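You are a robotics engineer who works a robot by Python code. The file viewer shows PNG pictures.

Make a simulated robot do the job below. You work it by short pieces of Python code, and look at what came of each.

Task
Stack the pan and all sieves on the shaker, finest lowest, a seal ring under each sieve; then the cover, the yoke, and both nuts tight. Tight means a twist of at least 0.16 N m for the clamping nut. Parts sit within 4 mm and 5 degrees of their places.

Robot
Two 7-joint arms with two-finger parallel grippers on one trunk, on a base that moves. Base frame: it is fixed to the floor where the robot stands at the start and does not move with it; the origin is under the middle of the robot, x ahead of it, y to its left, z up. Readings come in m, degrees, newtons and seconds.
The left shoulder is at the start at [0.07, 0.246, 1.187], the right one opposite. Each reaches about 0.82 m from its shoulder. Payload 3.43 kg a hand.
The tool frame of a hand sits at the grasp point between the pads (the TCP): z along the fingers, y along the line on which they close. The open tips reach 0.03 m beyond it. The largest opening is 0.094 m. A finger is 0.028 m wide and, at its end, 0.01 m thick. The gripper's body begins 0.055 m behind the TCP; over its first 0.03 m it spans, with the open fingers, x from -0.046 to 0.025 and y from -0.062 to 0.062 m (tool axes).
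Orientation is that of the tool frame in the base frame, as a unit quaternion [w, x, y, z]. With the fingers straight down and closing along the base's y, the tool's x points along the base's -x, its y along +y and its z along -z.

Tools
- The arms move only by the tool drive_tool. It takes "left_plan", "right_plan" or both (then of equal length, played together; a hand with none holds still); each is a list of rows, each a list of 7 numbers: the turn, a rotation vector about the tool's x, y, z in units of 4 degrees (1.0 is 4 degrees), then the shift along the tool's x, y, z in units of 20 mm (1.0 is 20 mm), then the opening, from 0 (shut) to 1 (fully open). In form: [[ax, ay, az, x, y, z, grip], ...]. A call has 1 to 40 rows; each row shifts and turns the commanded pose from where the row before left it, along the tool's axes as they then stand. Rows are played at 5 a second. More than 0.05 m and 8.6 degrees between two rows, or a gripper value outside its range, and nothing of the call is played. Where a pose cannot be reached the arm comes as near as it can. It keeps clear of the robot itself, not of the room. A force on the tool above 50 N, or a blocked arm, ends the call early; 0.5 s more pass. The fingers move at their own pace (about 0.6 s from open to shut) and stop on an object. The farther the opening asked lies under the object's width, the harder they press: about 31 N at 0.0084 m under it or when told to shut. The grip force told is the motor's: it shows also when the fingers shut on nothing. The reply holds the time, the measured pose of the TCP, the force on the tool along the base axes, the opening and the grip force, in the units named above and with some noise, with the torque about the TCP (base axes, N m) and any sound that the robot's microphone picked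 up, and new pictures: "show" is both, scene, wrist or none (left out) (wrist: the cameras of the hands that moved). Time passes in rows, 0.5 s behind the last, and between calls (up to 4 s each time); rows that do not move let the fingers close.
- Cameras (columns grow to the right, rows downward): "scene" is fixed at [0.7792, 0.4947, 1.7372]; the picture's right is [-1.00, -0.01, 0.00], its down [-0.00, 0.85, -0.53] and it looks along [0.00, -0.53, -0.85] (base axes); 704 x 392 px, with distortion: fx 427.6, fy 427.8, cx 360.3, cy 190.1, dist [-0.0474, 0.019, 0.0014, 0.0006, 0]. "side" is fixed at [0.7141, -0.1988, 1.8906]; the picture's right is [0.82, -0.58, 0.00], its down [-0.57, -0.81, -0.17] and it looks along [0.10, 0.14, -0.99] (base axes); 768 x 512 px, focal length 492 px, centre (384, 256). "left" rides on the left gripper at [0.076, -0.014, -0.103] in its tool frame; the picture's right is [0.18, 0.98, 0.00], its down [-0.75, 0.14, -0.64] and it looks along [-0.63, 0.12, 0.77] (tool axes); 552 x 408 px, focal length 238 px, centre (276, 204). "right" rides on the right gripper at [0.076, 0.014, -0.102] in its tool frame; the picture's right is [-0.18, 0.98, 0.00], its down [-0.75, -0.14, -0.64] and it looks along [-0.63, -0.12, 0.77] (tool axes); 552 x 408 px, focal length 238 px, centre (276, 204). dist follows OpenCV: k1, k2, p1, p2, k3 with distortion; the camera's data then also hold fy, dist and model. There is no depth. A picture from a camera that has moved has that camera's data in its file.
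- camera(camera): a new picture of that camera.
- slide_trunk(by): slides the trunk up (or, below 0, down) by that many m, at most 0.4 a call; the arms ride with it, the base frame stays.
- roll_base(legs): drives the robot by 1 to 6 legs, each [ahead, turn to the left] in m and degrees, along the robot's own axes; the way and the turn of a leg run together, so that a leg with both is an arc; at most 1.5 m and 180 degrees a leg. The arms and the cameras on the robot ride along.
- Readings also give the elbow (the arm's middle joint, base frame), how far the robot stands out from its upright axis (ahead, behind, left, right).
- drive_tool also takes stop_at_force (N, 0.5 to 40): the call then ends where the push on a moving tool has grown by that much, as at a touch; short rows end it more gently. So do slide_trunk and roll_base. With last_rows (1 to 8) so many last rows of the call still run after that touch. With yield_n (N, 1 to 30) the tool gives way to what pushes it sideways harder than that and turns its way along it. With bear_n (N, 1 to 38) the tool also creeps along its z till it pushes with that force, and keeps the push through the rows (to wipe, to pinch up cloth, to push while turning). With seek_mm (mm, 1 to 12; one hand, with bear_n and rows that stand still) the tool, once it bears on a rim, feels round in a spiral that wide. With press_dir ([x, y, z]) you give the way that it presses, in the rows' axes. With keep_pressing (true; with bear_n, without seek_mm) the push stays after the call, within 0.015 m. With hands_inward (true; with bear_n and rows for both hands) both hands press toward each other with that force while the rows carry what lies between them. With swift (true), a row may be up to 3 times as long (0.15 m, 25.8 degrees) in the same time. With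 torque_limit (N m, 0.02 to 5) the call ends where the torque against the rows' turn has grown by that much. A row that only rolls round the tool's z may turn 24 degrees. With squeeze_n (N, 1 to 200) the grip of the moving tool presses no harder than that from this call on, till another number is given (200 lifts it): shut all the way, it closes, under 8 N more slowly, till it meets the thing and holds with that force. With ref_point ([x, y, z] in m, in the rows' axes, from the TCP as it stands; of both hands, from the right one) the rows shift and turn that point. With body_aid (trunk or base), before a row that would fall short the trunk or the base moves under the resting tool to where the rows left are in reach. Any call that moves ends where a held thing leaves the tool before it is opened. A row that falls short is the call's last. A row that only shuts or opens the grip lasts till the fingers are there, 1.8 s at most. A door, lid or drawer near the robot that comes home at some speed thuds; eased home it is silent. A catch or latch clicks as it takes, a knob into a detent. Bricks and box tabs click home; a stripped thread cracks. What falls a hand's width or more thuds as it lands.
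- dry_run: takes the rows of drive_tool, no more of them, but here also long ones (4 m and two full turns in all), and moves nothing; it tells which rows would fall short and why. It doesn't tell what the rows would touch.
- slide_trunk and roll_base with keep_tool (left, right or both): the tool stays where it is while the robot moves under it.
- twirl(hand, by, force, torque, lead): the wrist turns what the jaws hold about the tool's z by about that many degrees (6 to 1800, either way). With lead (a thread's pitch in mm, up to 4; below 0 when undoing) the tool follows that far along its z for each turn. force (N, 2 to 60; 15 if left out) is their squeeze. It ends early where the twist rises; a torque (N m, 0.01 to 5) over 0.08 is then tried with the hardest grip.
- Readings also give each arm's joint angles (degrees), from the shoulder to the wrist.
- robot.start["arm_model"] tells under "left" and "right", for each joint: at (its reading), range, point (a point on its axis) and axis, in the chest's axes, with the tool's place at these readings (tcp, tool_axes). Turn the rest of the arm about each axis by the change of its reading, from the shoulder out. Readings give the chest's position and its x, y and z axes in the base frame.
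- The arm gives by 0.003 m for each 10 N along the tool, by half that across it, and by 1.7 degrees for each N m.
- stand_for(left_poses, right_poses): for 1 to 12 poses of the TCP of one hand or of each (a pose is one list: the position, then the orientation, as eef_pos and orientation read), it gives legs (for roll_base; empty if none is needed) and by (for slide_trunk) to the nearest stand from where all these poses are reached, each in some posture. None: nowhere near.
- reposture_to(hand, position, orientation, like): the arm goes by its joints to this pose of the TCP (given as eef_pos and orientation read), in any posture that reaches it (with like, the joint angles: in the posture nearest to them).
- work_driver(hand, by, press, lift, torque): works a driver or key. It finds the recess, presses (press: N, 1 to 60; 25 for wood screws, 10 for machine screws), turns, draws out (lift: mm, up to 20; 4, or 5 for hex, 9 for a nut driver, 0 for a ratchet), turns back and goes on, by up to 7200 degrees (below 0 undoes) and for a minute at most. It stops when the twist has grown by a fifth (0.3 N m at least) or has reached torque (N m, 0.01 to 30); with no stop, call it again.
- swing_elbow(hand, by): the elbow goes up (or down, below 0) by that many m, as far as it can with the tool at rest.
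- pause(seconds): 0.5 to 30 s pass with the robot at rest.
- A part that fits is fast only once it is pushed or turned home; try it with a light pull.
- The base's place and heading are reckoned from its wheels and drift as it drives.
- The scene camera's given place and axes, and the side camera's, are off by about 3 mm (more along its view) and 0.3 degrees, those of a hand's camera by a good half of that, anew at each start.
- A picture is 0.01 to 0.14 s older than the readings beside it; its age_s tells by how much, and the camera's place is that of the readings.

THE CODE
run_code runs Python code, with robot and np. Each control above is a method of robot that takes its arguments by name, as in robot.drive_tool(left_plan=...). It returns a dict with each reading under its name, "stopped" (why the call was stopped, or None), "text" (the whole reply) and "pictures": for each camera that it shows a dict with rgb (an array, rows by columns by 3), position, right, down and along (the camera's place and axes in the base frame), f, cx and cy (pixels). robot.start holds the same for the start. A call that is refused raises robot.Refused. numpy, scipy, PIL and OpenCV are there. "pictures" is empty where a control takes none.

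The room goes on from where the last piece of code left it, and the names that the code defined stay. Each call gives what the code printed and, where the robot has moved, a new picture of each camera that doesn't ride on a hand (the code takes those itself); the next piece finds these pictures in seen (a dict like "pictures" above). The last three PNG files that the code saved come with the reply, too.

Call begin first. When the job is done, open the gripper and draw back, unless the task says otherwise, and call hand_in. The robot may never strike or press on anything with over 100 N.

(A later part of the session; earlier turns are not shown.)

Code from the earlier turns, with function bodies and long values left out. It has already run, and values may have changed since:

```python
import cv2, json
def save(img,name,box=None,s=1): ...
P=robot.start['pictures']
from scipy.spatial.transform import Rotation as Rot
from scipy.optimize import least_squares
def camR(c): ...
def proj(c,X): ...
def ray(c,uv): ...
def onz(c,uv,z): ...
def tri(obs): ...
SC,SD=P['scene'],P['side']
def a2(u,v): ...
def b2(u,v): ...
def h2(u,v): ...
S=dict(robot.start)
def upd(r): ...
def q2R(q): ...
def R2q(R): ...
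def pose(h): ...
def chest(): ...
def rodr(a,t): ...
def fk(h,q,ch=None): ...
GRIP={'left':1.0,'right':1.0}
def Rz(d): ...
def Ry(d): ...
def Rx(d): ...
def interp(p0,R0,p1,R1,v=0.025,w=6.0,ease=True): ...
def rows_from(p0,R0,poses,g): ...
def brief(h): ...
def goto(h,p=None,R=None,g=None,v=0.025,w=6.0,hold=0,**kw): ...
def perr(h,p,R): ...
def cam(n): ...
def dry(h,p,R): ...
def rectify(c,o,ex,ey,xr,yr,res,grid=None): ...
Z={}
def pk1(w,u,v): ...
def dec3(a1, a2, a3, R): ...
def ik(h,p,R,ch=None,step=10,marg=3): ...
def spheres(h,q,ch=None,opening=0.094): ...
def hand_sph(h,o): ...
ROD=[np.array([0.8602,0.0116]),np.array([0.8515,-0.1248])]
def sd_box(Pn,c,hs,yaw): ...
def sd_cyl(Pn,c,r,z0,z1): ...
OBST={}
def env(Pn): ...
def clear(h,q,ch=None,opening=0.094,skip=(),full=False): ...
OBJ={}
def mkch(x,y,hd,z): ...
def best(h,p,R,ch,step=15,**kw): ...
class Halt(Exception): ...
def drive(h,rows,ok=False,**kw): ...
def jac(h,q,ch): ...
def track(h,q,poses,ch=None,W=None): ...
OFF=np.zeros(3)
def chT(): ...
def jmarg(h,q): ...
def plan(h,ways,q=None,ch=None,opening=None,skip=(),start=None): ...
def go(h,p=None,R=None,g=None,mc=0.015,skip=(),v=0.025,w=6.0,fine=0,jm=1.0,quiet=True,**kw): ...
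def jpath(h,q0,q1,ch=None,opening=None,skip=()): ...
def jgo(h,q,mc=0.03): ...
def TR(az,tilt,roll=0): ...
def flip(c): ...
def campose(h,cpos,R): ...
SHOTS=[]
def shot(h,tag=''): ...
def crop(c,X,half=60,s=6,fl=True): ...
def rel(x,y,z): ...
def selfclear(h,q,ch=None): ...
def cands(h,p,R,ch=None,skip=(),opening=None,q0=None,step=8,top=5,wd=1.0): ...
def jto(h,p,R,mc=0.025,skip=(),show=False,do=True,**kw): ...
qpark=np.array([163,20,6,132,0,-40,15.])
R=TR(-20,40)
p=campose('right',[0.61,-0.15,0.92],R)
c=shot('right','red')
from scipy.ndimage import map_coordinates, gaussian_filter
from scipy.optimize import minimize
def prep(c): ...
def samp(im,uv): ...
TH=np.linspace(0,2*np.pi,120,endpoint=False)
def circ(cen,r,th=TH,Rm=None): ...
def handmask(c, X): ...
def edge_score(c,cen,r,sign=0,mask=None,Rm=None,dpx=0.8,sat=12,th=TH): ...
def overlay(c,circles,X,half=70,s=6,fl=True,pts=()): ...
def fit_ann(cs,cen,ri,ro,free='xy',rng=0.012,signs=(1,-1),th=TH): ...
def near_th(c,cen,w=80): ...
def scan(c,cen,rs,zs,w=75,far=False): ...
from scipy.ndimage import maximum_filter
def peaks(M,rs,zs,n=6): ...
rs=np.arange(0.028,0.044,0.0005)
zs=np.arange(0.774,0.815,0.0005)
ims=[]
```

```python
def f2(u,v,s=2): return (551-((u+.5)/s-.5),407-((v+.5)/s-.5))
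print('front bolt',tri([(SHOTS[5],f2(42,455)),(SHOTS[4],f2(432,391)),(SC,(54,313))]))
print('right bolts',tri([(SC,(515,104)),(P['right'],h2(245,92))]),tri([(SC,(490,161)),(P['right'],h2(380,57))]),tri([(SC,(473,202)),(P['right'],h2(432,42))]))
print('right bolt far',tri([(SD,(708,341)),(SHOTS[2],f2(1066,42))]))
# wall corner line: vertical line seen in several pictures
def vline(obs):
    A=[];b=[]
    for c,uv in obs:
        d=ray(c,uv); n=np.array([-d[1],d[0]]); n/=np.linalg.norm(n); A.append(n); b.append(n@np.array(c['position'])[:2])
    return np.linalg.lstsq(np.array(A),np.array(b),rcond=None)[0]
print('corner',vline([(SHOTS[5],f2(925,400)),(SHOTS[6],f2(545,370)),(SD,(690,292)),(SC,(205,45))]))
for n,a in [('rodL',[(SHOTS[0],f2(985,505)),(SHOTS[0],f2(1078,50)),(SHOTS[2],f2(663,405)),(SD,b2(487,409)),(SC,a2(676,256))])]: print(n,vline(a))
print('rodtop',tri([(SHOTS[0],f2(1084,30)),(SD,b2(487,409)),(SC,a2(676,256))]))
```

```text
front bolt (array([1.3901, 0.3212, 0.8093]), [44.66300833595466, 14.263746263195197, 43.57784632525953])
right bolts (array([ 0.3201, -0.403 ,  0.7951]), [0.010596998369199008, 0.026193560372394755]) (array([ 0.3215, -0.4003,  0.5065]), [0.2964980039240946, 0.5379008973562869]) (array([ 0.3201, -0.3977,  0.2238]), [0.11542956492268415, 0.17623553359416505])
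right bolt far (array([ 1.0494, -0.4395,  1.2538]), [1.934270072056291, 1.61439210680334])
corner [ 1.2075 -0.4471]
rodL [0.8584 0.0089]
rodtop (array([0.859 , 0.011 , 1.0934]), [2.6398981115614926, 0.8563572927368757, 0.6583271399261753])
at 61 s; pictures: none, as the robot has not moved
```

```python
def env(Pn):
    d={}
    d['rodL']=sd_cyl(Pn,ROD[0],0.0045,0.8,1.097); d['rodR']=sd_cyl(Pn,ROD[1],0.0045,0.8,1.097)
    d['shaker']=sd_box(Pn,(0.8553,-0.0565,0.81),(0.07,0.094,0.031),-3.5)
    d['table']=sd_box(Pn,(0.906,-0.047,0.39),(0.29,0.34,0.39),-3.3)
    d['bench']=sd_box(Pn,(0.93,0.83,0.445),(0.335,0.5,0.445),-3.3)
    d['benchstuff']=sd_box(Pn,(1.1,0.9,1.0),(0.22,0.45,0.2),-3.3)
    d['wallR']=Pn[:,1]-(-0.388-0.053*(np.maximum(Pn[:,0],0.0)-0.32))
    d['wallF']=(1.225+0.058*Pn[:,1])-Pn[:,0]
    for k,(c,r,z0,z1) in OBST.items(): d[k]=sd_cyl(Pn,c,r,z0,z1)
    return d
def basecheck(legs):
    x,y,hd=S['robot x, y, heading']; z=S['chest position'][2]; worst=(9,)
    for a,t in legs:
        n=int(max(abs(a)/0.02,abs(t)/4))+1
        for i in range(n):
            hd+=t/n/2; x+=a/n*np.cos(np.radians(hd)); y+=a/n*np.sin(np.radians(hd)); hd+=t/n/2
            ch=mkch(x+OFF[0],y+OFF[1],hd,z)
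            for h in ('left','right'):
                c=clear(h,S[h+'_joint angles'],ch); worst=min(worst,c+(h,round(x,3),round(y,3),round(hd)))
    return worst,(x,y,hd)
def roll(legs,mc=0.025):
    w,e=basecheck(legs); print(w,e)
    if w[0]<mc: raise Halt('base path')
    r=upd(robot.roll_base(legs=[[float(a),float(b)] for a,b in legs])); print(r['stopped'],S['robot x, y, heading'],S['chest position'])
    if r['stopped']: raise Halt(r['stopped'])
    return r
go('right',pose('right')[0]+[0,0,0.025])
qr=np.array([155,-3,6,132,0,-30,15.]); print(fk('right',qr)[:2]); jgo('right',qr); brief('right'); print(S['stands out'])
print(basecheck([[-0.10,0],[0,-20],[0.145,0],[0,47]]))
```

```text
(array([ 0.6885, -0.0945,  1.0157]), array([[-0.9334, -0.3581, -0.0244],
       [-0.3555,  0.9317, -0.075 ],
       [ 0.0496, -0.0614, -0.9969]]))
right p [ 0.6881 -0.0949  1.0162] F [-1.0, 0.6, 0.0] M [-0.04, -0.01, -0.01] open 0.0942 gf 0.0 q [155.4, -3.8, 6.0, 132.1, 1.4, -30.0, 13.8] el [0.5435, -0.1322, 1.5015] stop None
[0.436, 0.272, 0.409, 0.309]
((0.0523, 'fing', 'rodL', 'right', np.float64(0.325), np.float64(-0.013), 38), (np.float64(0.3246883465524286), np.float64(-0.013402952361103636), 41.900000000000006))
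at 64 s; pictures: scene, side
```

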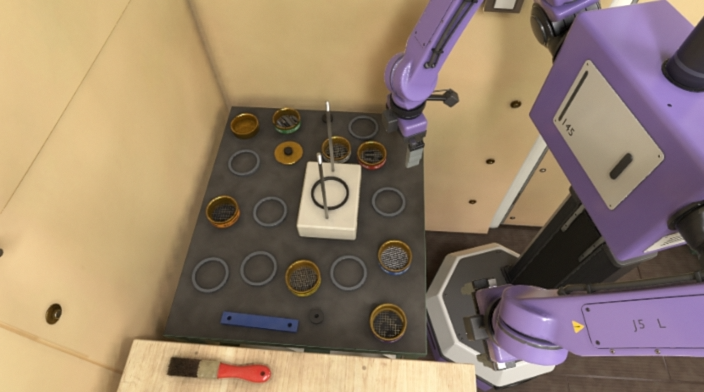

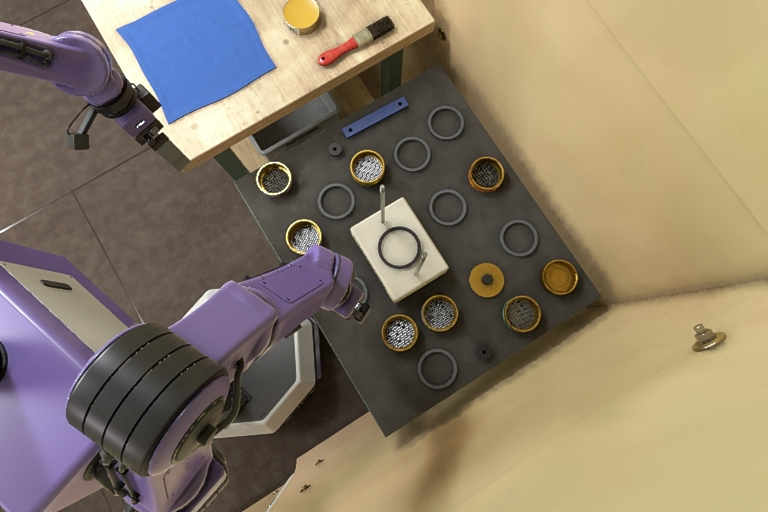

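```python
roll([[-0.10,0],[0,-20]]); roll([[0.14,0]]); roll([[0,42-S['robot x, y, heading'][2]]])
brief('right'); brief('left'); print(S['chest axes'])
```

```text
(0.0631, 'upper', 'wallR', 'right', np.float64(0.18), np.float64(-0.001), -5) (np.float64(0.180262392067867), np.float64(-0.0005132793154696211), -5.099999999999999)
None [0.178, 0.0017, -5.8] [0.1795, 0.0016, 1.2516]
(0.0577, 'upper', 'wallR', 'right', np.float64(0.317), np.float64(-0.012), -6) (np.float64(0.31728329923603044), np.float64(-0.01244788160561249), -5.8)
None [0.3172, -0.0136, -6.0] [0.3161, -0.0121, 1.2525]
(0.0597, 'fing', 'rodL', 'right', np.float64(0.317), np.float64(-0.014), 38) (np.float64(0.3172), np.float64(-0.0136), 42.00000000000001)
None [0.3168, -0.0109, 42.8] [0.3174, -0.0126, 1.2512]
right p [0.74   0.0709 1.0155] F [0.1, -0.4, -0.6] M [0.01, -0.02, 0.0] open 0.0942 gf 0.1 q [155.1, -3.4, 5.7, 131.8, 1.6, -30.2, 13.8] el [0.6296, -0.0281, 1.5029] stop None
left p [0.4608 0.3868 1.0704] F [0.5, 0.7, 0.1] M [0.01, -0.01, -0.02] open 0.0939 gf 0.2 q [162.5, 20.3, 6.4, 131.6, -0.6, -40.3, 15.8] el [0.217, 0.3638, 1.5017] stop None
[[0.7362, 0.6767, -0.0002], [-0.6767, 0.7362, 0.0004], [0.0004, -0.0001, 1.0]]
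at 72 s; pictures: scene, side
```

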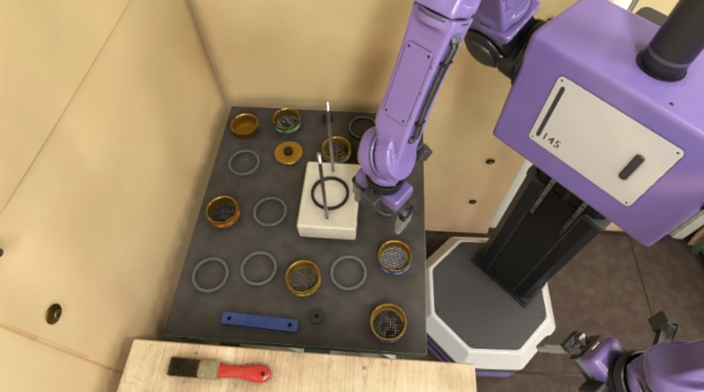

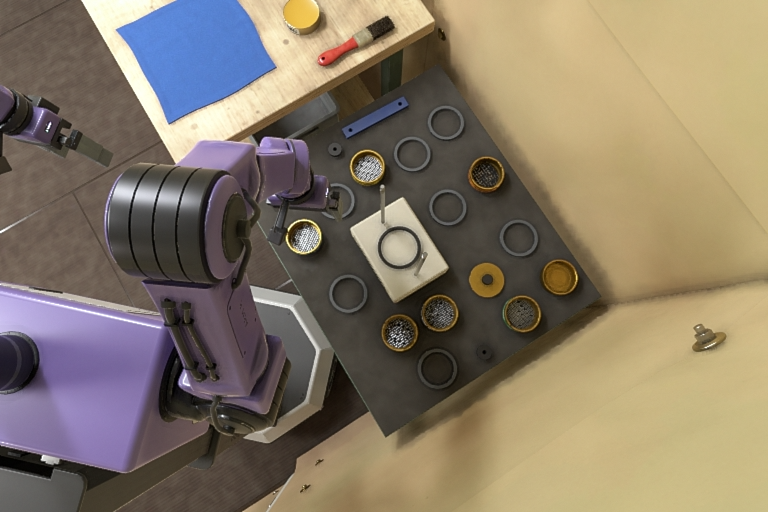

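```python
def shot(h,tag=''):
    c=dict(cam(h)); c['tag']=tag; c['h']=h; c['pose']=pose(h); c['open']=S[h+'_opening']; c['base']=list(S['robot x, y, heading']); c['q']=list(S[h+'_joint angles']); SHOTS.append(c); return c
H='right'
go(H,[0.705,0.09,0.93],TR(40,0),hold=1); CAL=[shot(H,'cal')]; brief(H)
for z,az in [(0.87,40),(0.87,95),(0.87,150),(0.92,150),(0.92,80),(0.92,-10),(0.87,-10),(0.87,-65),(0.92,-65)]:
    try:
        go(H,[0.705,0.09,z],TR(az,0),hold=1,w=8); CAL.append(shot(H,'cal')); print(az,S[H+'_joint angles'])
    except Halt as e: print(z,az,e)
ims=[flip(c) for c in CAL[:9]]
while len(ims)<9: ims.append(ims[0]*0)
save(np.vstack([np.hstack(ims[i*3:i*3+3]) for i in range(3)]),'a.png')
```

```text
right p [0.7056 0.0913 0.9293] F [-0.3, 0.5, 0.2] M [0.02, 0.0, 0.02] open 0.0942 gf 0.1 q [138.8, -8.3, 9.0, 130.0, 2.9, -9.2, 16.2] el [0.6589, 0.0302, 1.4474] stop None
40 [126.0, -9.9, 7.0, 124.2, 1.3, -1.3, 14.3]
95 [125.3, -9.0, 7.1, 123.7, -26.3, -1.4, -14.1]
150 [125.7, -6.9, 7.9, 123.8, -53.2, -3.5, -42.2]
150 [134.8, 0.7, 11.6, 129.2, -50.9, -12.5, -43.1]
80 [135.9, -6.0, 9.1, 129.2, -16.9, -7.7, -6.2]
-10 [137.4, -11.3, 7.4, 129.5, 27.9, -8.7, 42.2]
-10 [125.7, -10.1, 6.6, 123.8, 25.9, -1.6, 39.3]
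-65 [125.4, -11.1, 6.2, 123.7, 53.7, -2.0, 67.8]
-65 [138.0, -17.3, 5.9, 129.2, 56.3, -12.6, 74.2]
at 92 s; pictures: scene, side, a.png
```

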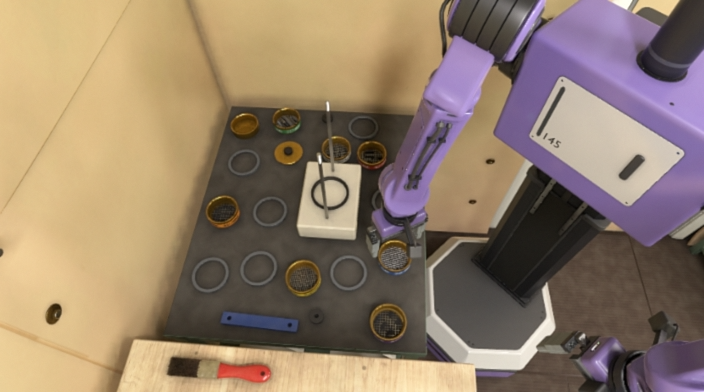

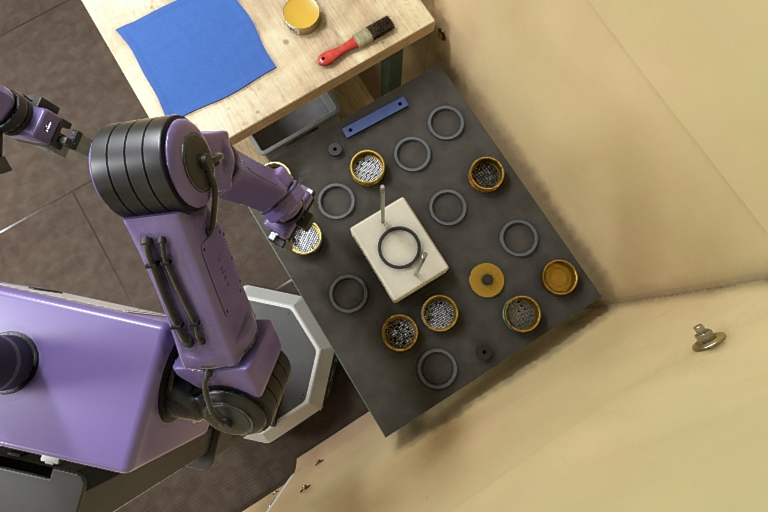

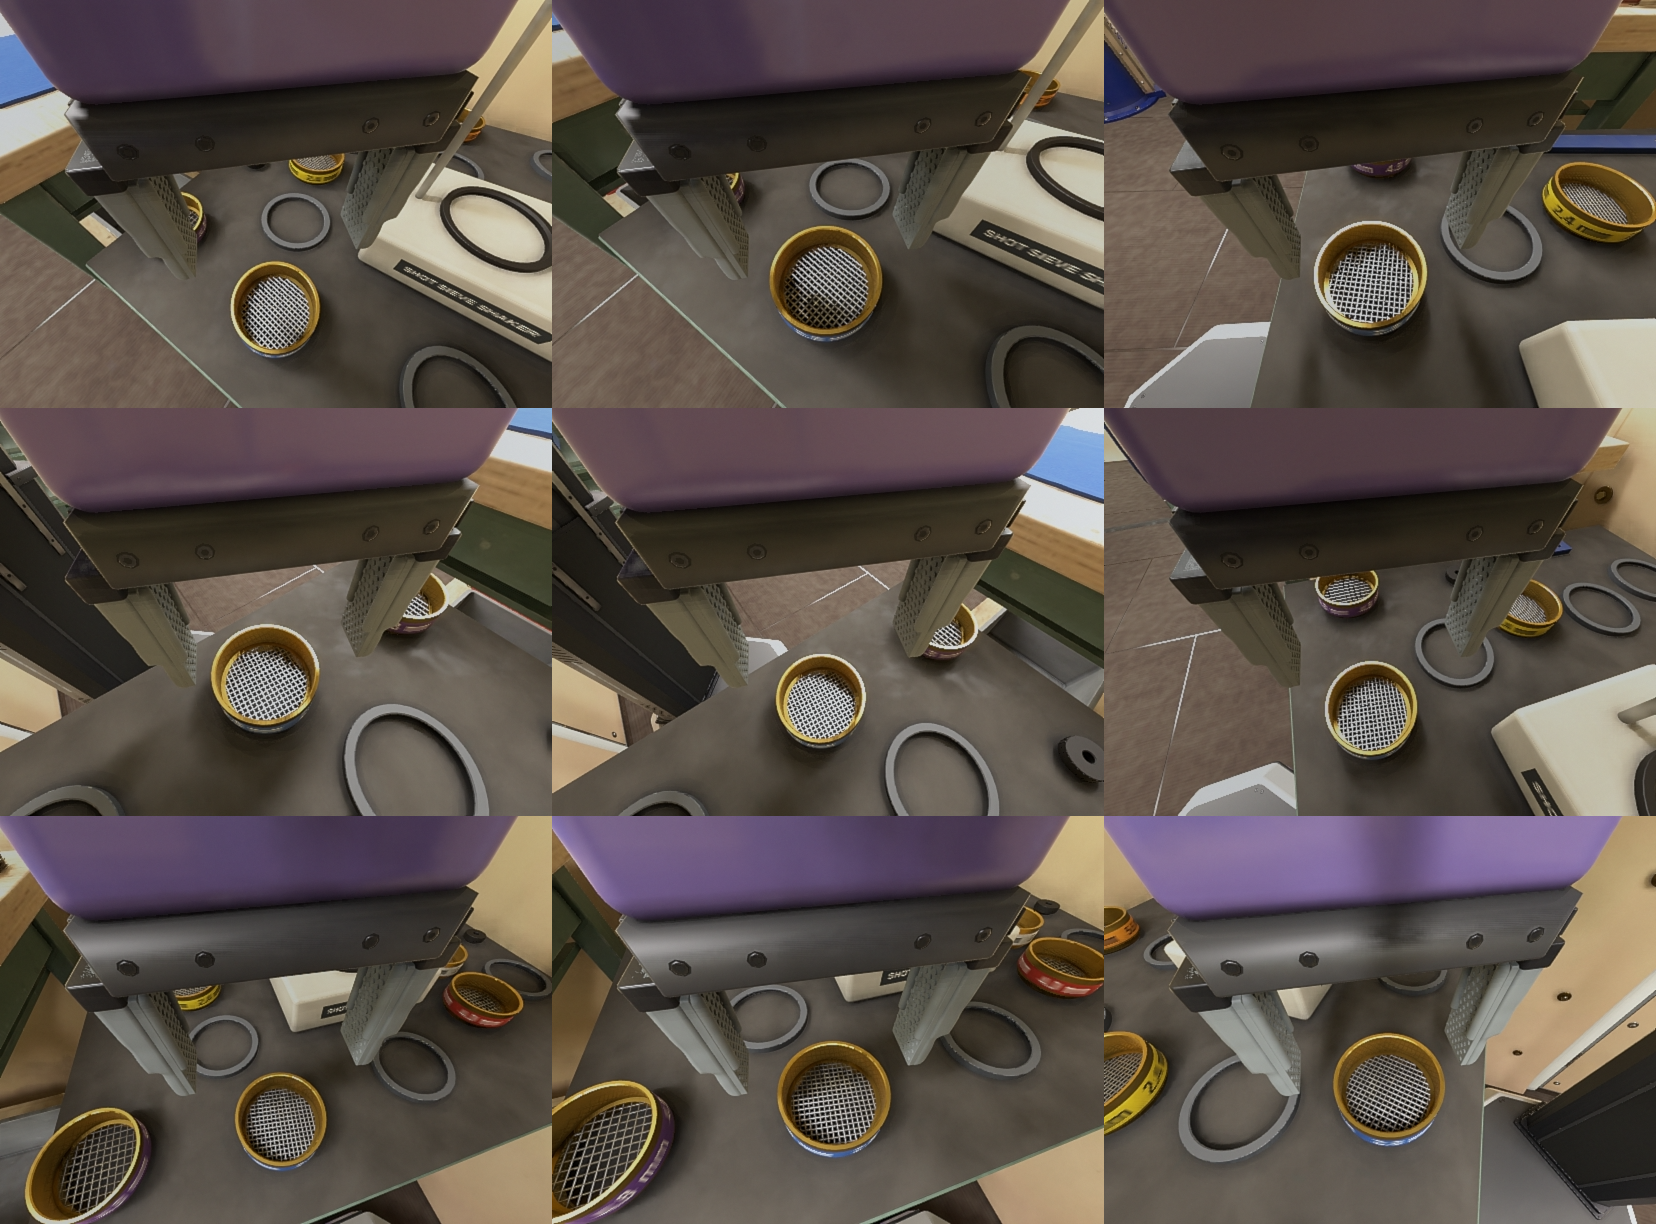

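```python
SV=(0.0357,0.0385); RG=(0.036,0.0425)
def edgepts(c,cen,r,sign,win=1.8,Rm=None,th=TH,ming=2.0):
    X=circ(cen,r,th,Rm); a=proj(c,X); b=proj(c,circ(cen,r,th+0.01,Rm)); t=b-a; n=np.stack([t[:,1],-t[:,0]],1); n/=np.linalg.norm(n,axis=1)[:,None]
    n*=np.sign(((a-proj(c,cen)[0])*n).sum(1))[:,None]
    ss=np.arange(-win,win+1e-6,0.1); pp=a[:,None]+n[:,None]*ss[None,:,None]
    D=samp(c['lab'],pp+0.6*n[:,None])-samp(c['lab'],pp-0.6*n[:,None])
    g=np.linalg.norm(D,axis=2) if sign==0 else sign*D[...,0]
    g=gaussian_filter(g,(0,3),mode='nearest'); i=g.argmax(1); ok=handmask(c,X)&(i>1)&(i<len(ss)-2)&(g.max(1)>ming)
    return (a+n*ss[i][:,None])[ok]
def rays(c,uv):
    d=np.c_[(uv[:,0]-c['cx'])/c['f'],(uv[:,1]-c['cy'])/c['f'],np.ones(len(uv))]@camR(c); return d
def radres(c,uv,cen,r,nrm=None):
    d=rays(c,uv); p=np.array(c['position']); nrm=np.array([0,0,1.]) if nrm is None else nrm
    t=((cen-p)@nrm)/(d@nrm); X=p+d*t[:,None]; return np.linalg.norm(X-cen,axis=1)-r
def corr(c,k):
    p,R=c['pose']; d=dict(c); raw=c.get('raw',c); d['raw']={a:raw[a] for a in ('position','right','down','along')}
    dR=R@Rot.from_rotvec(k[3:6]).as_matrix()@R.T
    d['position']=np.array(raw['position'])+R@k[:3]
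    for a in ('right','down','along'): d[a]=dR@np.array(raw[a])
    return d
obs=[]
for i,c in enumerate(CAL):
    p,R=c['pose']; print(i,(np.array(c['position'])-p)@R,end=' ')
    for n,(ri,ro),z in [('blue',SV,0.811),('r7',RG,0.7875),('r4',RG,0.7875),('purple',SV,0.811),('yellow',SV,0.811),('red',SV,0.811)]:
        cen=np.r_[OBJ[n][:2],z]
        if handmask(c,circ(cen,ro)).mean()<0.65: continue
        v,s,m=fit_ann([c],cen,ri,ro,'xyz',0.009); print(n,v[:3],s,end='; ')
        if s>0.3: obs.append((i,n,edgepts(c,v[:3],ri,1),edgepts(c,v[:3],ro,-1)))
    print()
nm=sorted(set(o[1] for o in obs))
def res(x):
    k=x[:6]; out=[]; cc=[corr(c,k) for c in CAL]
    for i,n,a,b in obs:
        j=nm.index(n); cen=x[10+3*j:13+3*j]; rr=x[6:8] if n[0]!='r' or n=='red' else x[8:10]
        out+=[radres(cc[i],a,cen,rr[0]),radres(cc[i],b,cen,rr[1])]
    return np.r_[np.concatenate(out)*1000,k[:3]/0.002*3,k[3:]/0.003*3]
x0=np.r_[np.zeros(6),SV,RG,np.concatenate([OBJ[n] for n in nm])]
o=least_squares(res,x0,loss='soft_l1',f_scale=0.5,x_scale=0.001); x=o.x
print('k',x[:3]*1000,np.degrees(x[3:6]),'radii',x[6:10]*1000,'rms',np.std(o.fun),np.median(np.abs(o.fun)))
for j,n in enumerate(nm): print(n,x[10+3*j:13+3*j],OBJ[n])
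KC={'right':x[:6].copy(),'left':np.zeros(6)}
for c in CAL: print(fit_ann([corr(c,KC['right'])],x[10+3*nm.index('blue'):][:3],x[6],x[7],'xy',0)[0][:3],fit_ann([corr(c,KC['right'])],x[10+3*nm.index('blue'):][:3],x[6],x[7],'xyz',0)[0][:3])
```

```text
0 [ 0.076   0.0146 -0.1013] blue [0.6972 0.0871 0.8153] 0.639; r7 [0.8056 0.1194 0.79  ] 0.617; 
1 [ 0.0765  0.0133 -0.1001] blue [0.6966 0.0858 0.8146] 0.583; 
2 [ 0.0754  0.0136 -0.1018] blue [0.6981 0.0855 0.8157] 0.636; yellow [0.9086 0.1372 0.8133] 0.61; 
3 [ 0.0763  0.0138 -0.1008] blue [0.7002 0.0867 0.8149] 0.598; r7 [0.8074 0.1196 0.7889] 0.633; 
4 [ 0.0768  0.0142 -0.0993] blue [0.6994 0.0851 0.8164] 0.645; r7 [0.8062 0.1183 0.7889] 0.653; 
5 [ 0.0753  0.0132 -0.1024] blue [0.6966 0.0861 0.8176] 0.667; r7 [0.8049 0.1191 0.7905] 0.618; 
6 [ 0.0753  0.0156 -0.1016] blue [0.6972 0.0893 0.8149] 0.609; r7 [0.8053 0.1213 0.7903] 0.588; r4 [ 0.7054 -0.0713  0.7896] 0.523; purple [0.7172 0.24   0.8169] 0.691; red [ 0.7465 -0.2062  0.8155] 0.627; 
7 [ 0.0753  0.0131 -0.1004] blue [0.6972 0.0876 0.8147] 0.57; red [ 0.7465 -0.2078  0.8153] 0.628; 
8 [ 0.0756  0.0144 -0.1023] blue [0.6978 0.089  0.8144] 0.591; r7 [0.8054 0.1206 0.7903] 0.594; 
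9 [ 0.0765  0.0151 -0.101 ] blue [0.6988 0.0894 0.8141] 0.605; r7 [0.8066 0.1214 0.7899] 0.606; yellow [0.9088 0.1402 0.8143] 0.627; 
k [-3.3855  0.1903  0.0787] [ 0.2286  0.4012 -0.0089] radii [35.2176 38.4173 35.179  42.0726] rms 0.6271214851649215 0.39230443726372133
blue [0.6985 0.0876 0.8155] [0.7001 0.0933 0.8078]
purple [0.7186 0.2386 0.8166] [0.7196 0.2467 0.8068]
r4 [ 0.7059 -0.0692  0.7935] [ 0.7088 -0.0672  0.7843]
r7 [0.805  0.1197 0.7916] [0.8082 0.1266 0.7855]
red [ 0.7475 -0.2047  0.8172] [ 0.7521 -0.2044  0.8094]
yellow [0.9073 0.1386 0.8146] [0.9109 0.1456 0.809 ]
[0.699  0.0877 0.8155] [0.699  0.0876 0.8158]
[0.6981 0.0867 0.8155] [0.6983 0.0867 0.8148]
[0.6985 0.0881 0.8155] [0.6985 0.0882 0.8153]
[0.6989 0.088  0.8155] [0.6986 0.0882 0.8149]
[0.6979 0.0869 0.8155] [0.6982 0.0867 0.8165]
[0.6977 0.0885 0.8155] [0.6975 0.0878 0.8176]
[0.6988 0.0885 0.8155] [0.6987 0.0885 0.8156]
[0.699  0.087  0.8155] [0.6992 0.0869 0.815 ]
[0.6983 0.0874 0.8155] [0.6984 0.0871 0.8148]
[0.699  0.0879 0.8155] [0.699  0.0878 0.8149]
at 92 s; pictures: none, as the robot has not moved
```

```python
for i in range(6):
    r=robot.camera(camera='right'); c=dict(r['pictures']['right'])
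    if i==0: print(r['text'])
    c['pose']=pose(H); v=fit_ann([corr(c,KC['right'])],[0.6985,0.0876,0.8155],0.0352,0.0384,'xyz',0)[0]
    print(c['position'],c['along'],v[:3],proj(corr(c,KC['right']),v[:3]))
    r=upd(robot.pause(seconds=1.5)); print('   ',S['right_eef_pos'],S['right_orientation'],S['right_joint angles'],S['right_contact_force'])
```

```text
taken
[0.6867 0.1663 1.0222] [ 0.1611 -0.6214 -0.7668] [0.699  0.0878 0.815 ] [[267.1919 119.6057]]
    [0.7053, 0.0907, 0.9213] [0.0, 0.538, 0.843, 0.0] [138.0, -17.3, 5.9, 129.2, 56.3, -12.7, 74.2] [1.0, -0.2, -0.6]
[0.6868 0.1664 1.0223] [ 0.1612 -0.6213 -0.7668] [0.6991 0.0878 0.8149] [[267.1955 119.659 ]]
    [0.7053, 0.0907, 0.9213] [0.0, 0.538, 0.843, 0.0] [138.0, -17.3, 5.9, 129.2, 56.3, -12.7, 74.2] [0.5, 0.2, -0.3]
[0.6867 0.1664 1.0223] [ 0.1612 -0.6213 -0.7668] [0.699  0.0878 0.8149] [[267.207  119.6714]]
    [0.7053, 0.0907, 0.9213] [0.0, 0.538, 0.843, 0.0] [138.0, -17.3, 5.9, 129.2, 56.3, -12.7, 74.2] [-0.4, -0.2, 0.7]
[0.6868 0.1664 1.0223] [ 0.1613 -0.6213 -0.7668] [0.6991 0.0878 0.8149] [[267.1926 119.6495]]
    [0.7053, 0.0907, 0.9213] [0.0, 0.538, 0.843, 0.0] [138.0, -17.3, 5.9, 129.2, 56.3, -12.7, 74.2] [-0.7, -0.7, 0.3]
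[0.6867 0.1664 1.0223] [ 0.1612 -0.6213 -0.7668] [0.699  0.0878 0.8149] [[267.1937 119.6471]]
    [0.7053, 0.0907, 0.9213] [0.0, 0.538, 0.843, 0.0] [138.0, -17.3, 5.9, 129.2, 56.3, -12.7, 74.2] [-0.4, -0.4, -0.3]
[0.6868 0.1664 1.0223] [ 0.1612 -0.6213 -0.7668] [0.6991 0.0878 0.8149] [[267.1931 119.6538]]
    [0.7053, 0.0907, 0.9213] [0.0, 0.538, 0.843, 0.0] [138.0, -17.3, 5.9, 129.2, 56.3, -12.7, 74.2] [0.1, -0.2, 0.3]
at 101 s; pictures: scene, side
```

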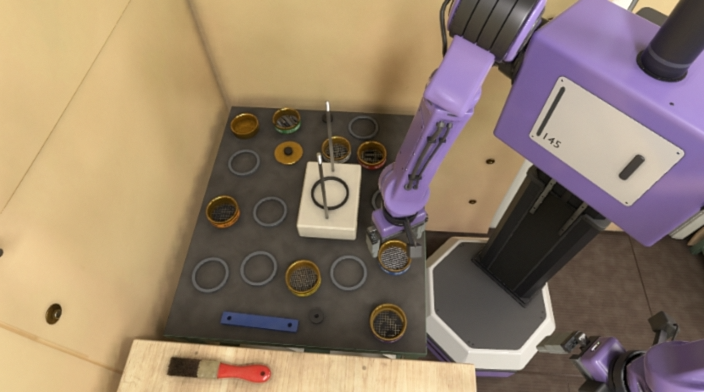

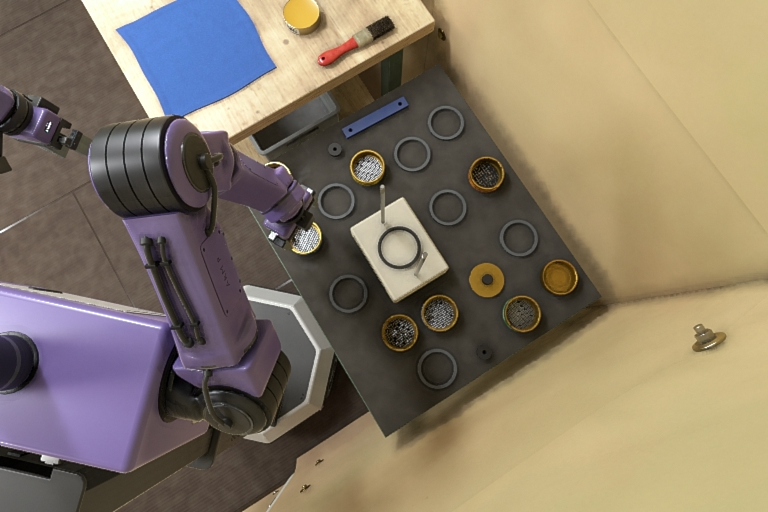

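```python
def rest(t=0.6): return upd(robot.pause(seconds=t))
def shot(h,tag='',t=0.6):
    if t: rest(t)
    c=dict(cam(h)); c['tag']=tag; c['h']=h; c['pose']=pose(h); c['open']=S[h+'_opening']; c['base']=list(S['robot x, y, heading']); c['q']=list(S[h+'_joint angles'])
    c=corr(c,KC[h]); SHOTS.append(c); return c
def step(h,dp,n=1,g=None,hold=0,drot=None,**kw):
    p0,R0=pose(h)
    if g is not None: GRIP[h]=g
    rv=[0,0,0] if drot is None else list(R0.T@np.array(drot,float)/4/n)
    rows=[[float(x) for x in rv+list(R0.T@np.array(dp,float)/0.02/n)+[GRIP[h]]]]*n+[[0,0,0,0,0,0,GRIP[h]]]*hold
    return drive(h,rows,**kw)
def touch(h,dist,f=3,per=0.002,dirn=(0,0,-1)):
    n=int(np.ceil(dist/per)); return step(h,np.array(dirn)*dist,n,ok=True,stop_at_force=f)
OFF=np.array([0.002,0.004,-0.004])
go(H,[0.70,0.012,0.87],TR(-5,0),g=0.3,hold=3)
go(H,[0.70,0.012,0.826],mc=0.005,fine=1); rest(); brief(H)
r=touch(H,0.02,3,0.001); print(r['text']); rest(); brief(H)
c=shot(H); save(flip(c),'a.png',None,2)
step(H,[0,0,0.05],3)
```

```text
right p [0.7008 0.0116 0.8259] F [1.0, -0.5, -0.1] M [0.01, 0.01, 0.01] open 0.0281 gf 0.0 q [115.3, 3.9, 2.2, 128.2, 11.3, 15.3, 25.9] el [0.75, 0.027, 1.3465] stop None
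STOPPED: stopped in row 19 (right hand): the force on the tool changed by as much as was asked; the commanded pose now lies on the row's line, as far along as the tool got
time_s: 111.3
left_eef_pos: [0.4607, 0.3869, 1.0702]
left_orientation: [0.036, -0.324, 0.937, -0.126]
left_contact_force: [-0.5, -0.3, 0.2]
left_moment: [0.0, 0.0, -0.01]
left_opening: 0.0939
left_gripper_force: 0.0
left_joint angles: [162.5, 20.3, 6.4, 131.6, -0.6, -40.3, 15.8]
left_elbow: [0.2176, 0.3649, 1.5028]
right_eef_pos: [0.7, 0.0146, 0.8093]
right_orientation: [-0.003, 0.04, 0.999, 0.001]
right_contact_force: [-0.1, 0.2, 0.2]
right_moment: [-0.01, 0.05, 0.01]
right_opening: 0.0281
right_gripper_force: 0.0
right_joint angles: [111.9, 3.8, 2.6, 125.5, 11.1, 16.1, 25.7]
right_elbow: [0.7517, 0.0294, 1.3295]
right joints allow a turn about the tool's z of: [250.0, -140.0]
trunk travel left (down, up): [-0.831, 0.009]
robot x, y, heading: [0.3168, -0.0109, 42.8]
stands out: [0.436, 0.272, 0.409, 0.314]
chest position: [0.317, -0.0124, 1.2512]
chest axes: [[0.7366, 0.6763, -0.0001], [-0.6763, 0.7366, 0.0], [0.0001, 0.0001, 1.0]]
stops so far: 1
stopped in row 19 (right hand): the force on the tool changed by as much as was asked; the commanded pose now lies on the row's line, as far along as the tool got
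right p [0.7    0.0146 0.8093] F [-0.6, 0.1, 0.2] M [0.01, -0.02, 0.02] open 0.0281 gf 0.0 q [111.9, 3.9, 2.6, 125.5, 11.1, 16.1, 25.7] el [0.7517, 0.0294, 1.3295] stop None
at 114 s; pictures: scene, side, a.png
```

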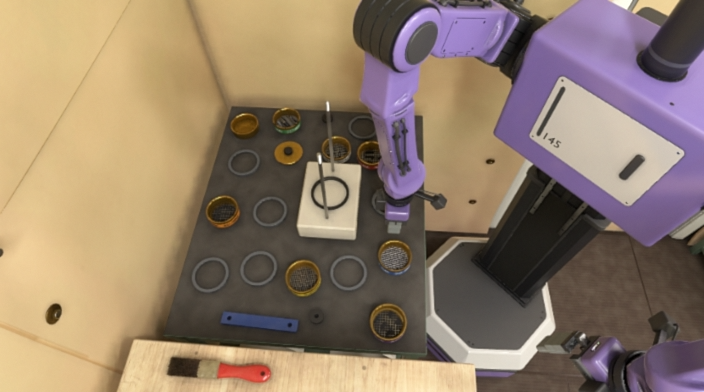

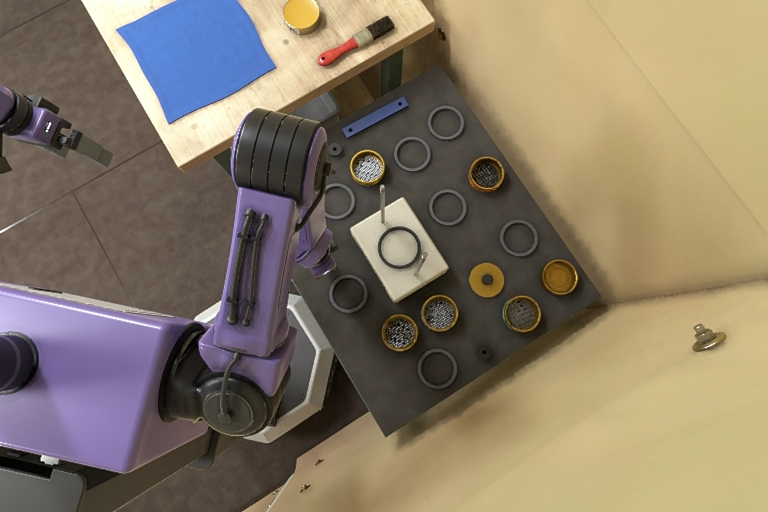

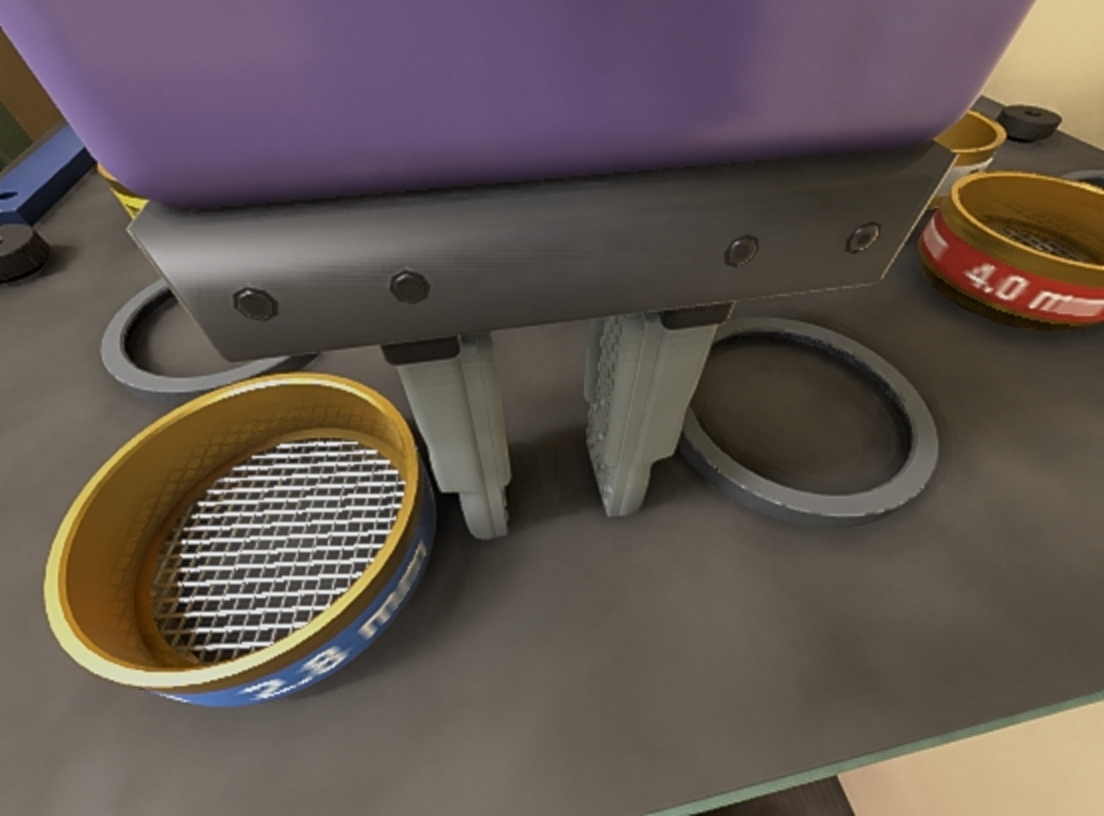

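```python
KC['right'][2]=0.0045; OFF=np.array([0.002,0.004,0.0])
c=corr(SHOTS[-1],KC['right']); p,R=c['pose']; o=c['open']
tips=[p+R@np.array([x,s*(o/2+t),0.03]) for x in (-0.014,0.014) for s in (-1,1) for t in (0,0.01)]
vb=fit_ann([c],[0.6985,0.0876,0.811],0.0352,0.0384,'xyz',0.003); vr=fit_ann([c],[0.706,-0.069,0.787],0.0352,0.042,'xyz',0.003); print(vb,vr)
save(overlay(c,[],p+R@[0,0,0.02],60,8,pts=tips),'a.png')
def servo(h,p,R,n=6,tol=0.4,gain=0.8,verbose=False,**kw):
    for i in range(n):
        e,a=perr(h,p,R)
        if verbose: print('  ',e,a)
        if np.abs(e).max()<tol and np.abs(a).max()<0.35: break
        step(h,-e/1000*gain,1,hold=2,drot=-a*gain*(np.abs(a)>0.2),**kw)
    return perr(h,p,R)
R=TR(-5,0); tgt=np.array([0.70,0.012,0.90])
go(H,tgt,R); print(servo(H,tgt,R,verbose=True))
for i in range(8):
    e,a=perr(H,tgt,R); step(H,[-e[0]*0.0008,-e[1]*0.0008,-0.004],2,hold=1); print(perr(H,tgt,R),S['time_s'])
rest(); print(perr(H,tgt,R))
```

```text
(array([0.6986, 0.0867, 0.8094, 0.0352, 0.0384]), np.float64(0.584), 172) (array([ 0.706 , -0.0713,  0.7866,  0.0352,  0.042 ]), np.float64(0.536), 154)
   [-2.2 -0.6 -0.8] [-0.01   -0.229  -0.0438]
   [ 0.8 -1.   0.3] [-0.005  -0.1145 -0.0438]
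   [0.1 0.7 1.3] [-0.005  -0.1145 -0.0438]
   [ 0.4  0.  -0.7] [-0.005  -0.1145 -0.0438]
   [ 0.4  0.5 -0.6] [-0.005  -0.1145 -0.0438]
   [ 0.  -0.5  0.9] [-0.005  -0.1145 -0.0438]
(array([ 0. , -0.4,  0.9]), array([-0.005 , -0.1145, -0.0438]))
(array([ 0.5,  0. , -3. ]), array([-0.005 , -0.1145, -0.0438])) 119.9
(array([-0.3,  0.1, -9. ]), array([-0.005 , -0.1145, -0.0438])) 120.8
(array([  0.5,   0.5, -12.5]), array([-0.005 , -0.1145, -0.0438])) 121.6
(array([ -0.6,   0.9, -17.2]), array([-0.005 , -0.1145, -0.0438])) 122.4
(array([ -0.1,  -0.6, -19.9]), array([-0.005 , -0.1145, -0.0438])) 123.1
(array([ -1.4,  -0.2, -21.9]), array([-0.005 , -0.1145, -0.0438])) 123.8
(array([  1. ,   1.8, -28.2]), array([-0.005 , -0.1145, -0.0438])) 124.6
(array([ -0.7,  -1.5, -31.3]), array([-0.005 , -0.1145, -0.0438])) 125.4
(array([ -0.9,  -1.5, -31.4]), array([-0.005 , -0.1145, -0.0438]))
at 126 s; pictures: scene, side, a.png
```

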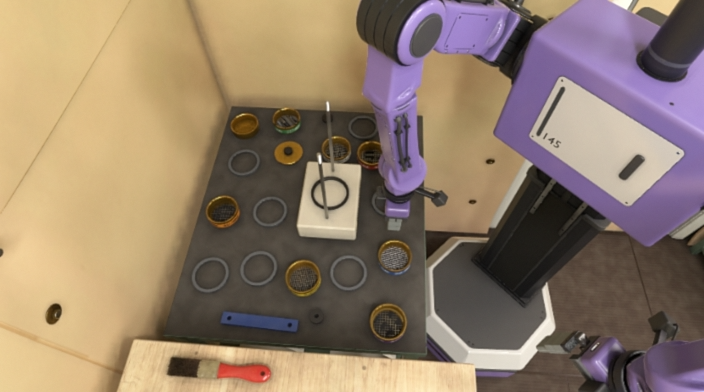

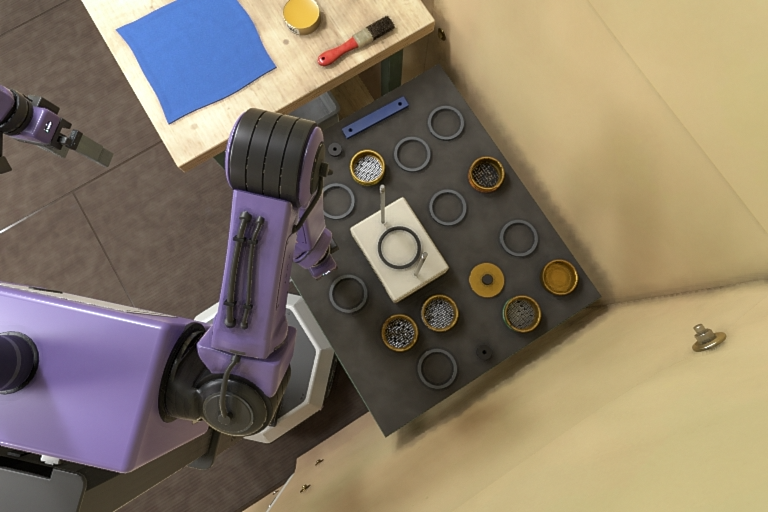

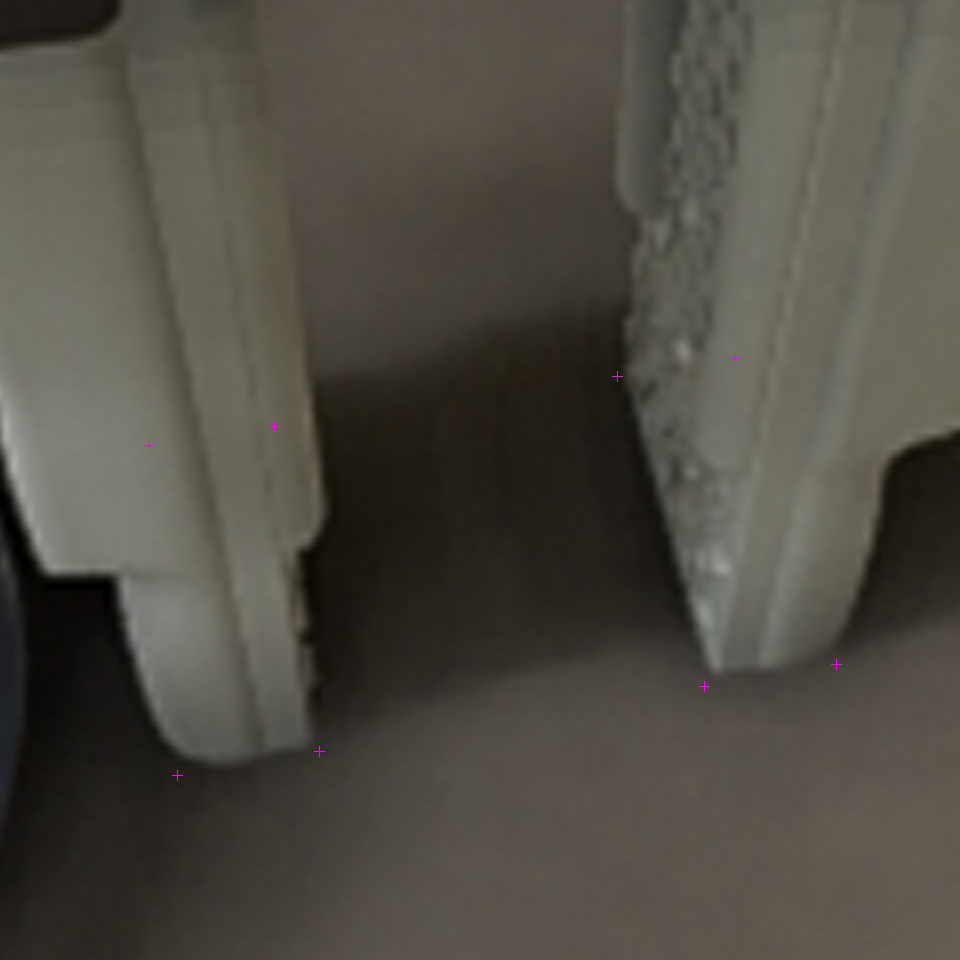

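```python
R=TR(-5,0); go(H,[0.70,0.08,0.885],R); cmd=np.zeros(3); rec=[]
for d in [(0,0,0),(0,0,-0.004),(0,0,-0.004),(0,0,-0.004),(0.001,0,0),(0.001,0,0),(-0.001,0,0),(0,0.001,0),(0,0.001,0),(0,-0.001,0),(0,0,-0.004),(0,0,-0.004),(0,0,0.004)]:
    step(H,d,1); cmd=cmd+d; c=shot(H); v=fit_ann([c],[0.6985,0.087,0.81],0.0352,0.0384,'xyz',0.003)[0][:3]
    rec.append(np.r_[cmd,pose(H)[0],c['position'],fk(H,S[H+'_joint angles'])[0],c['position']-v])
rec=np.array(rec)*1000; A=rec[:,3:]-np.tile(rec[:,:3],4); A-=A.mean(0)
print('tcp | campos | fk | vision   (minus commanded)'); print(np.round(A,1)); print(A.std(0))
```

```text
tcp | campos | fk | vision   (minus commanded)
[[ 0.1  0.9  0.5 -0.5  1.6  0.4 -0.5  0.6  0.2 -0.2  1.1  0.3]
 [-0.7  0.9  0.3 -0.   0.7  0.3  0.   0.4  0.7 -0.   0.7  0.4]
 [ 0.9 -0.6 -0.3  0.9 -0.6 -0.6  0.3 -0.6 -0.2  0.7 -0.3  0.2]
 [-1.5  0.  -1.2 -1.3 -0.6  0.  -1.  -0.2 -0.3 -0.3 -0.2 -0.1]
 [-1.3 -0.6  0.5 -0.5  0.   0.6 -0.3 -0.6 -0.2 -0.4 -0.2 -0.1]
 [ 0.1 -0.9  0.4  0.4 -0.2 -1.   0.   0.2 -0.  -0.5  0.1 -0.3]
 [ 1.1  0.6  1.2  0.7 -0.5  0.7  1.1  0.1  0.8  0.7 -0.4  0.6]
 [ 0.2  0.4 -0.9 -0.3 -0.6  0.   0.  -0.6 -0.1 -0.1 -0.3 -0.2]
 [ 0.6 -1.1 -0.8 -0.1 -1.4  0.8  0.1  0.2 -0.1  0.3 -0.3 -0.1]
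 [-0.7 -1.7 -0.5  0.7  0.6  0.   0.  -0.4 -0.6  0.1 -0.2 -0.3]
 [ 1.1  1.   0.6  0.2  0.  -0.7  0.1  0.4 -0.2 -0.2 -0.  -0.3]
 [ 0.   0.7 -0.8 -0.9  0.5 -1.   0.1  0.2 -0.3  0.1 -0.  -0.4]
 [ 0.1  0.4  0.7  0.7  0.5  0.4  0.   0.2  0.2 -0.2  0.   0.2]]
[0.8124 0.8512 0.7287 0.6548 0.7463 0.6044 0.4525 0.4098 0.3813 0.363  0.419  0.2826]
at 143 s; pictures: scene, side
```

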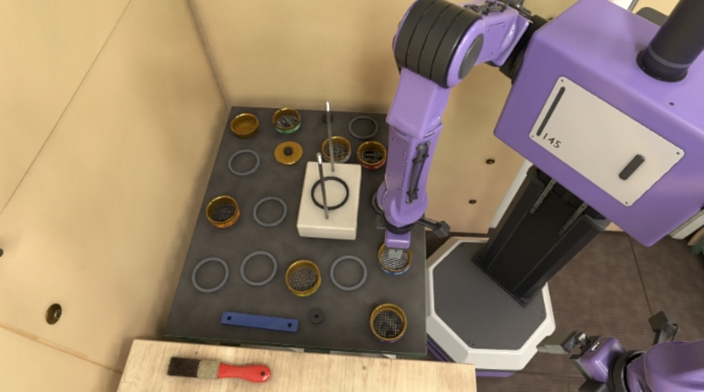

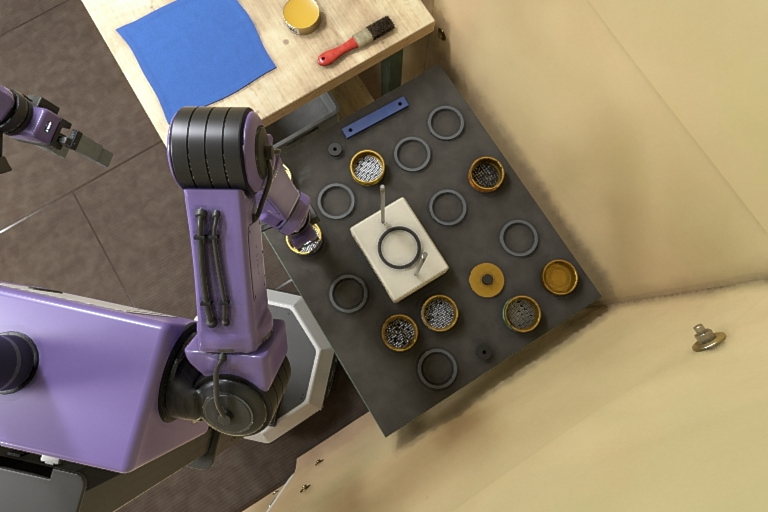

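```python
def mount(h):
    ps=[];Rs=[]
    for c in SHOTS:
        if c['h']!=h: continue
        raw=c.get('raw',c); p,R=c['pose']; ps.append((np.array(raw['position'])-p)@R); Rs.append(R.T@camR(raw).T)
    return np.mean(ps,0),Rot.from_matrix(Rs).mean().as_matrix()
MT={}
for h in Z:
    a,b=mount(h); print(h,a); MT[h]=(a+KC[h][:3],Rot.from_rotvec(KC[h][3:]).as_matrix()@b)
def remount(c):
    p,R=c['pose']; a,b=MT[c['h']]; d=dict(c); d['position']=p+R@a; M=R@b; d['right'],d['down'],d['along']=M[:,0],M[:,1],M[:,2]; return d
def shot(h,tag='',t=0.5):
    if t: rest(t)
    c=dict(cam(h)); c['raw']={a:c[a] for a in ('position','right','down','along')}; c['tag']=tag; c['h']=h; c['pose']=pose(h); c['open']=S[h+'_opening']; c['base']=list(S['robot x, y, heading']); c['q']=list(S[h+'_joint angles'])
    c=prep(remount(c)); SHOTS.append(c); return c
AZ=41.4
go(H,[0.74,0.0,0.93],TR(AZ,0),g=1.0); go(H,[0.775,-0.055,0.93],TR(10,0),mc=0.012)
c1=shot(H,'seat'); 
go(H,[0.775,-0.06,0.98],TR(0,15),mc=0.012); c2=shot(H,'seat'); brief(H)
save(np.hstack([flip(c1),flip(c2)]),'a.png',None,1.6)
```

```text
left [ 0.0768 -0.0139 -0.1014]
right [ 0.0762  0.0143 -0.1014]
Traceback (most recent call last):
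  File "code32", line 20, in <module>
    go(H,[0.775,-0.06,0.98],TR(0,15),mc=0.012); c2=shot(H,'seat'); brief(H)
    ~~^^^^^^^^^^^^^^^^^^^^^^^^^^^^^^^^^^^^^^^^
  File "code13", line 19, in go
    if pl['cl'][0]<mc or pl['err']>0.003 or pl['aerr']>1 or pl['jm']<jm: raise Halt('plan refused %s'%pl)
                                                                         ^^^^^^^^^^^^^^^^^^^^^^^^^^^^^^^^
Halt: plan refused {'cl': (0.0371, 'tip', 'rodR'), 'err': np.float64(0.02521448204392397), 'aerr': np.float64(0.23220844033111018), 'jm': 0.0, 'q': array([146.765 ,  -3.9282, -17.2854, 144.    , -33.9708,  10.7993,  60.1409]), 'q4': np.float64(139.36346962845423)}
at 148 s; pictures: scene, side
```

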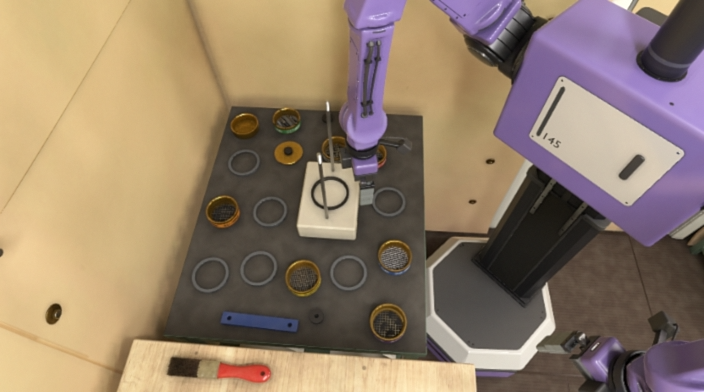

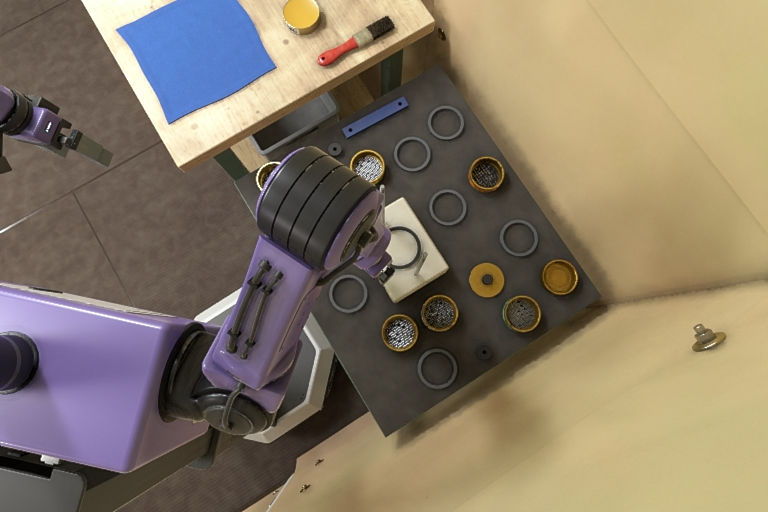

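```python
go(H,[0.80,-0.055,0.91],TR(25,0),mc=0.012); c2=shot(H,'seat'); brief(H)
save(np.hstack([flip(c1),flip(c2)]),'a.png',None,1.6)
v=fit_ann([c1,c2],[0.854,-0.06,0.846],0.040,0.046,'xyzr',0.008,signs=(-1,1)); print(v)
v=v[0]; save(overlay(c2,[(v[:3],v[3]),(v[:3],v[4])],v[:3],90,6),'b.png')
```

```text
right p [ 0.8007 -0.0558  0.9105] F [0.0, -0.2, -0.5] M [0.0, 0.01, 0.02] open 0.094 gf 0.1 q [136.9, 17.5, -16.8, 130.5, -6.3, -4.3, 1.9] el [0.7531, -0.0752, 1.43] stop None
(array([ 0.8578, -0.0633,  0.8379,  0.0394,  0.0483]), np.float64(0.592), 406)
at 150 s; pictures: scene, side, a.png, b.png
```

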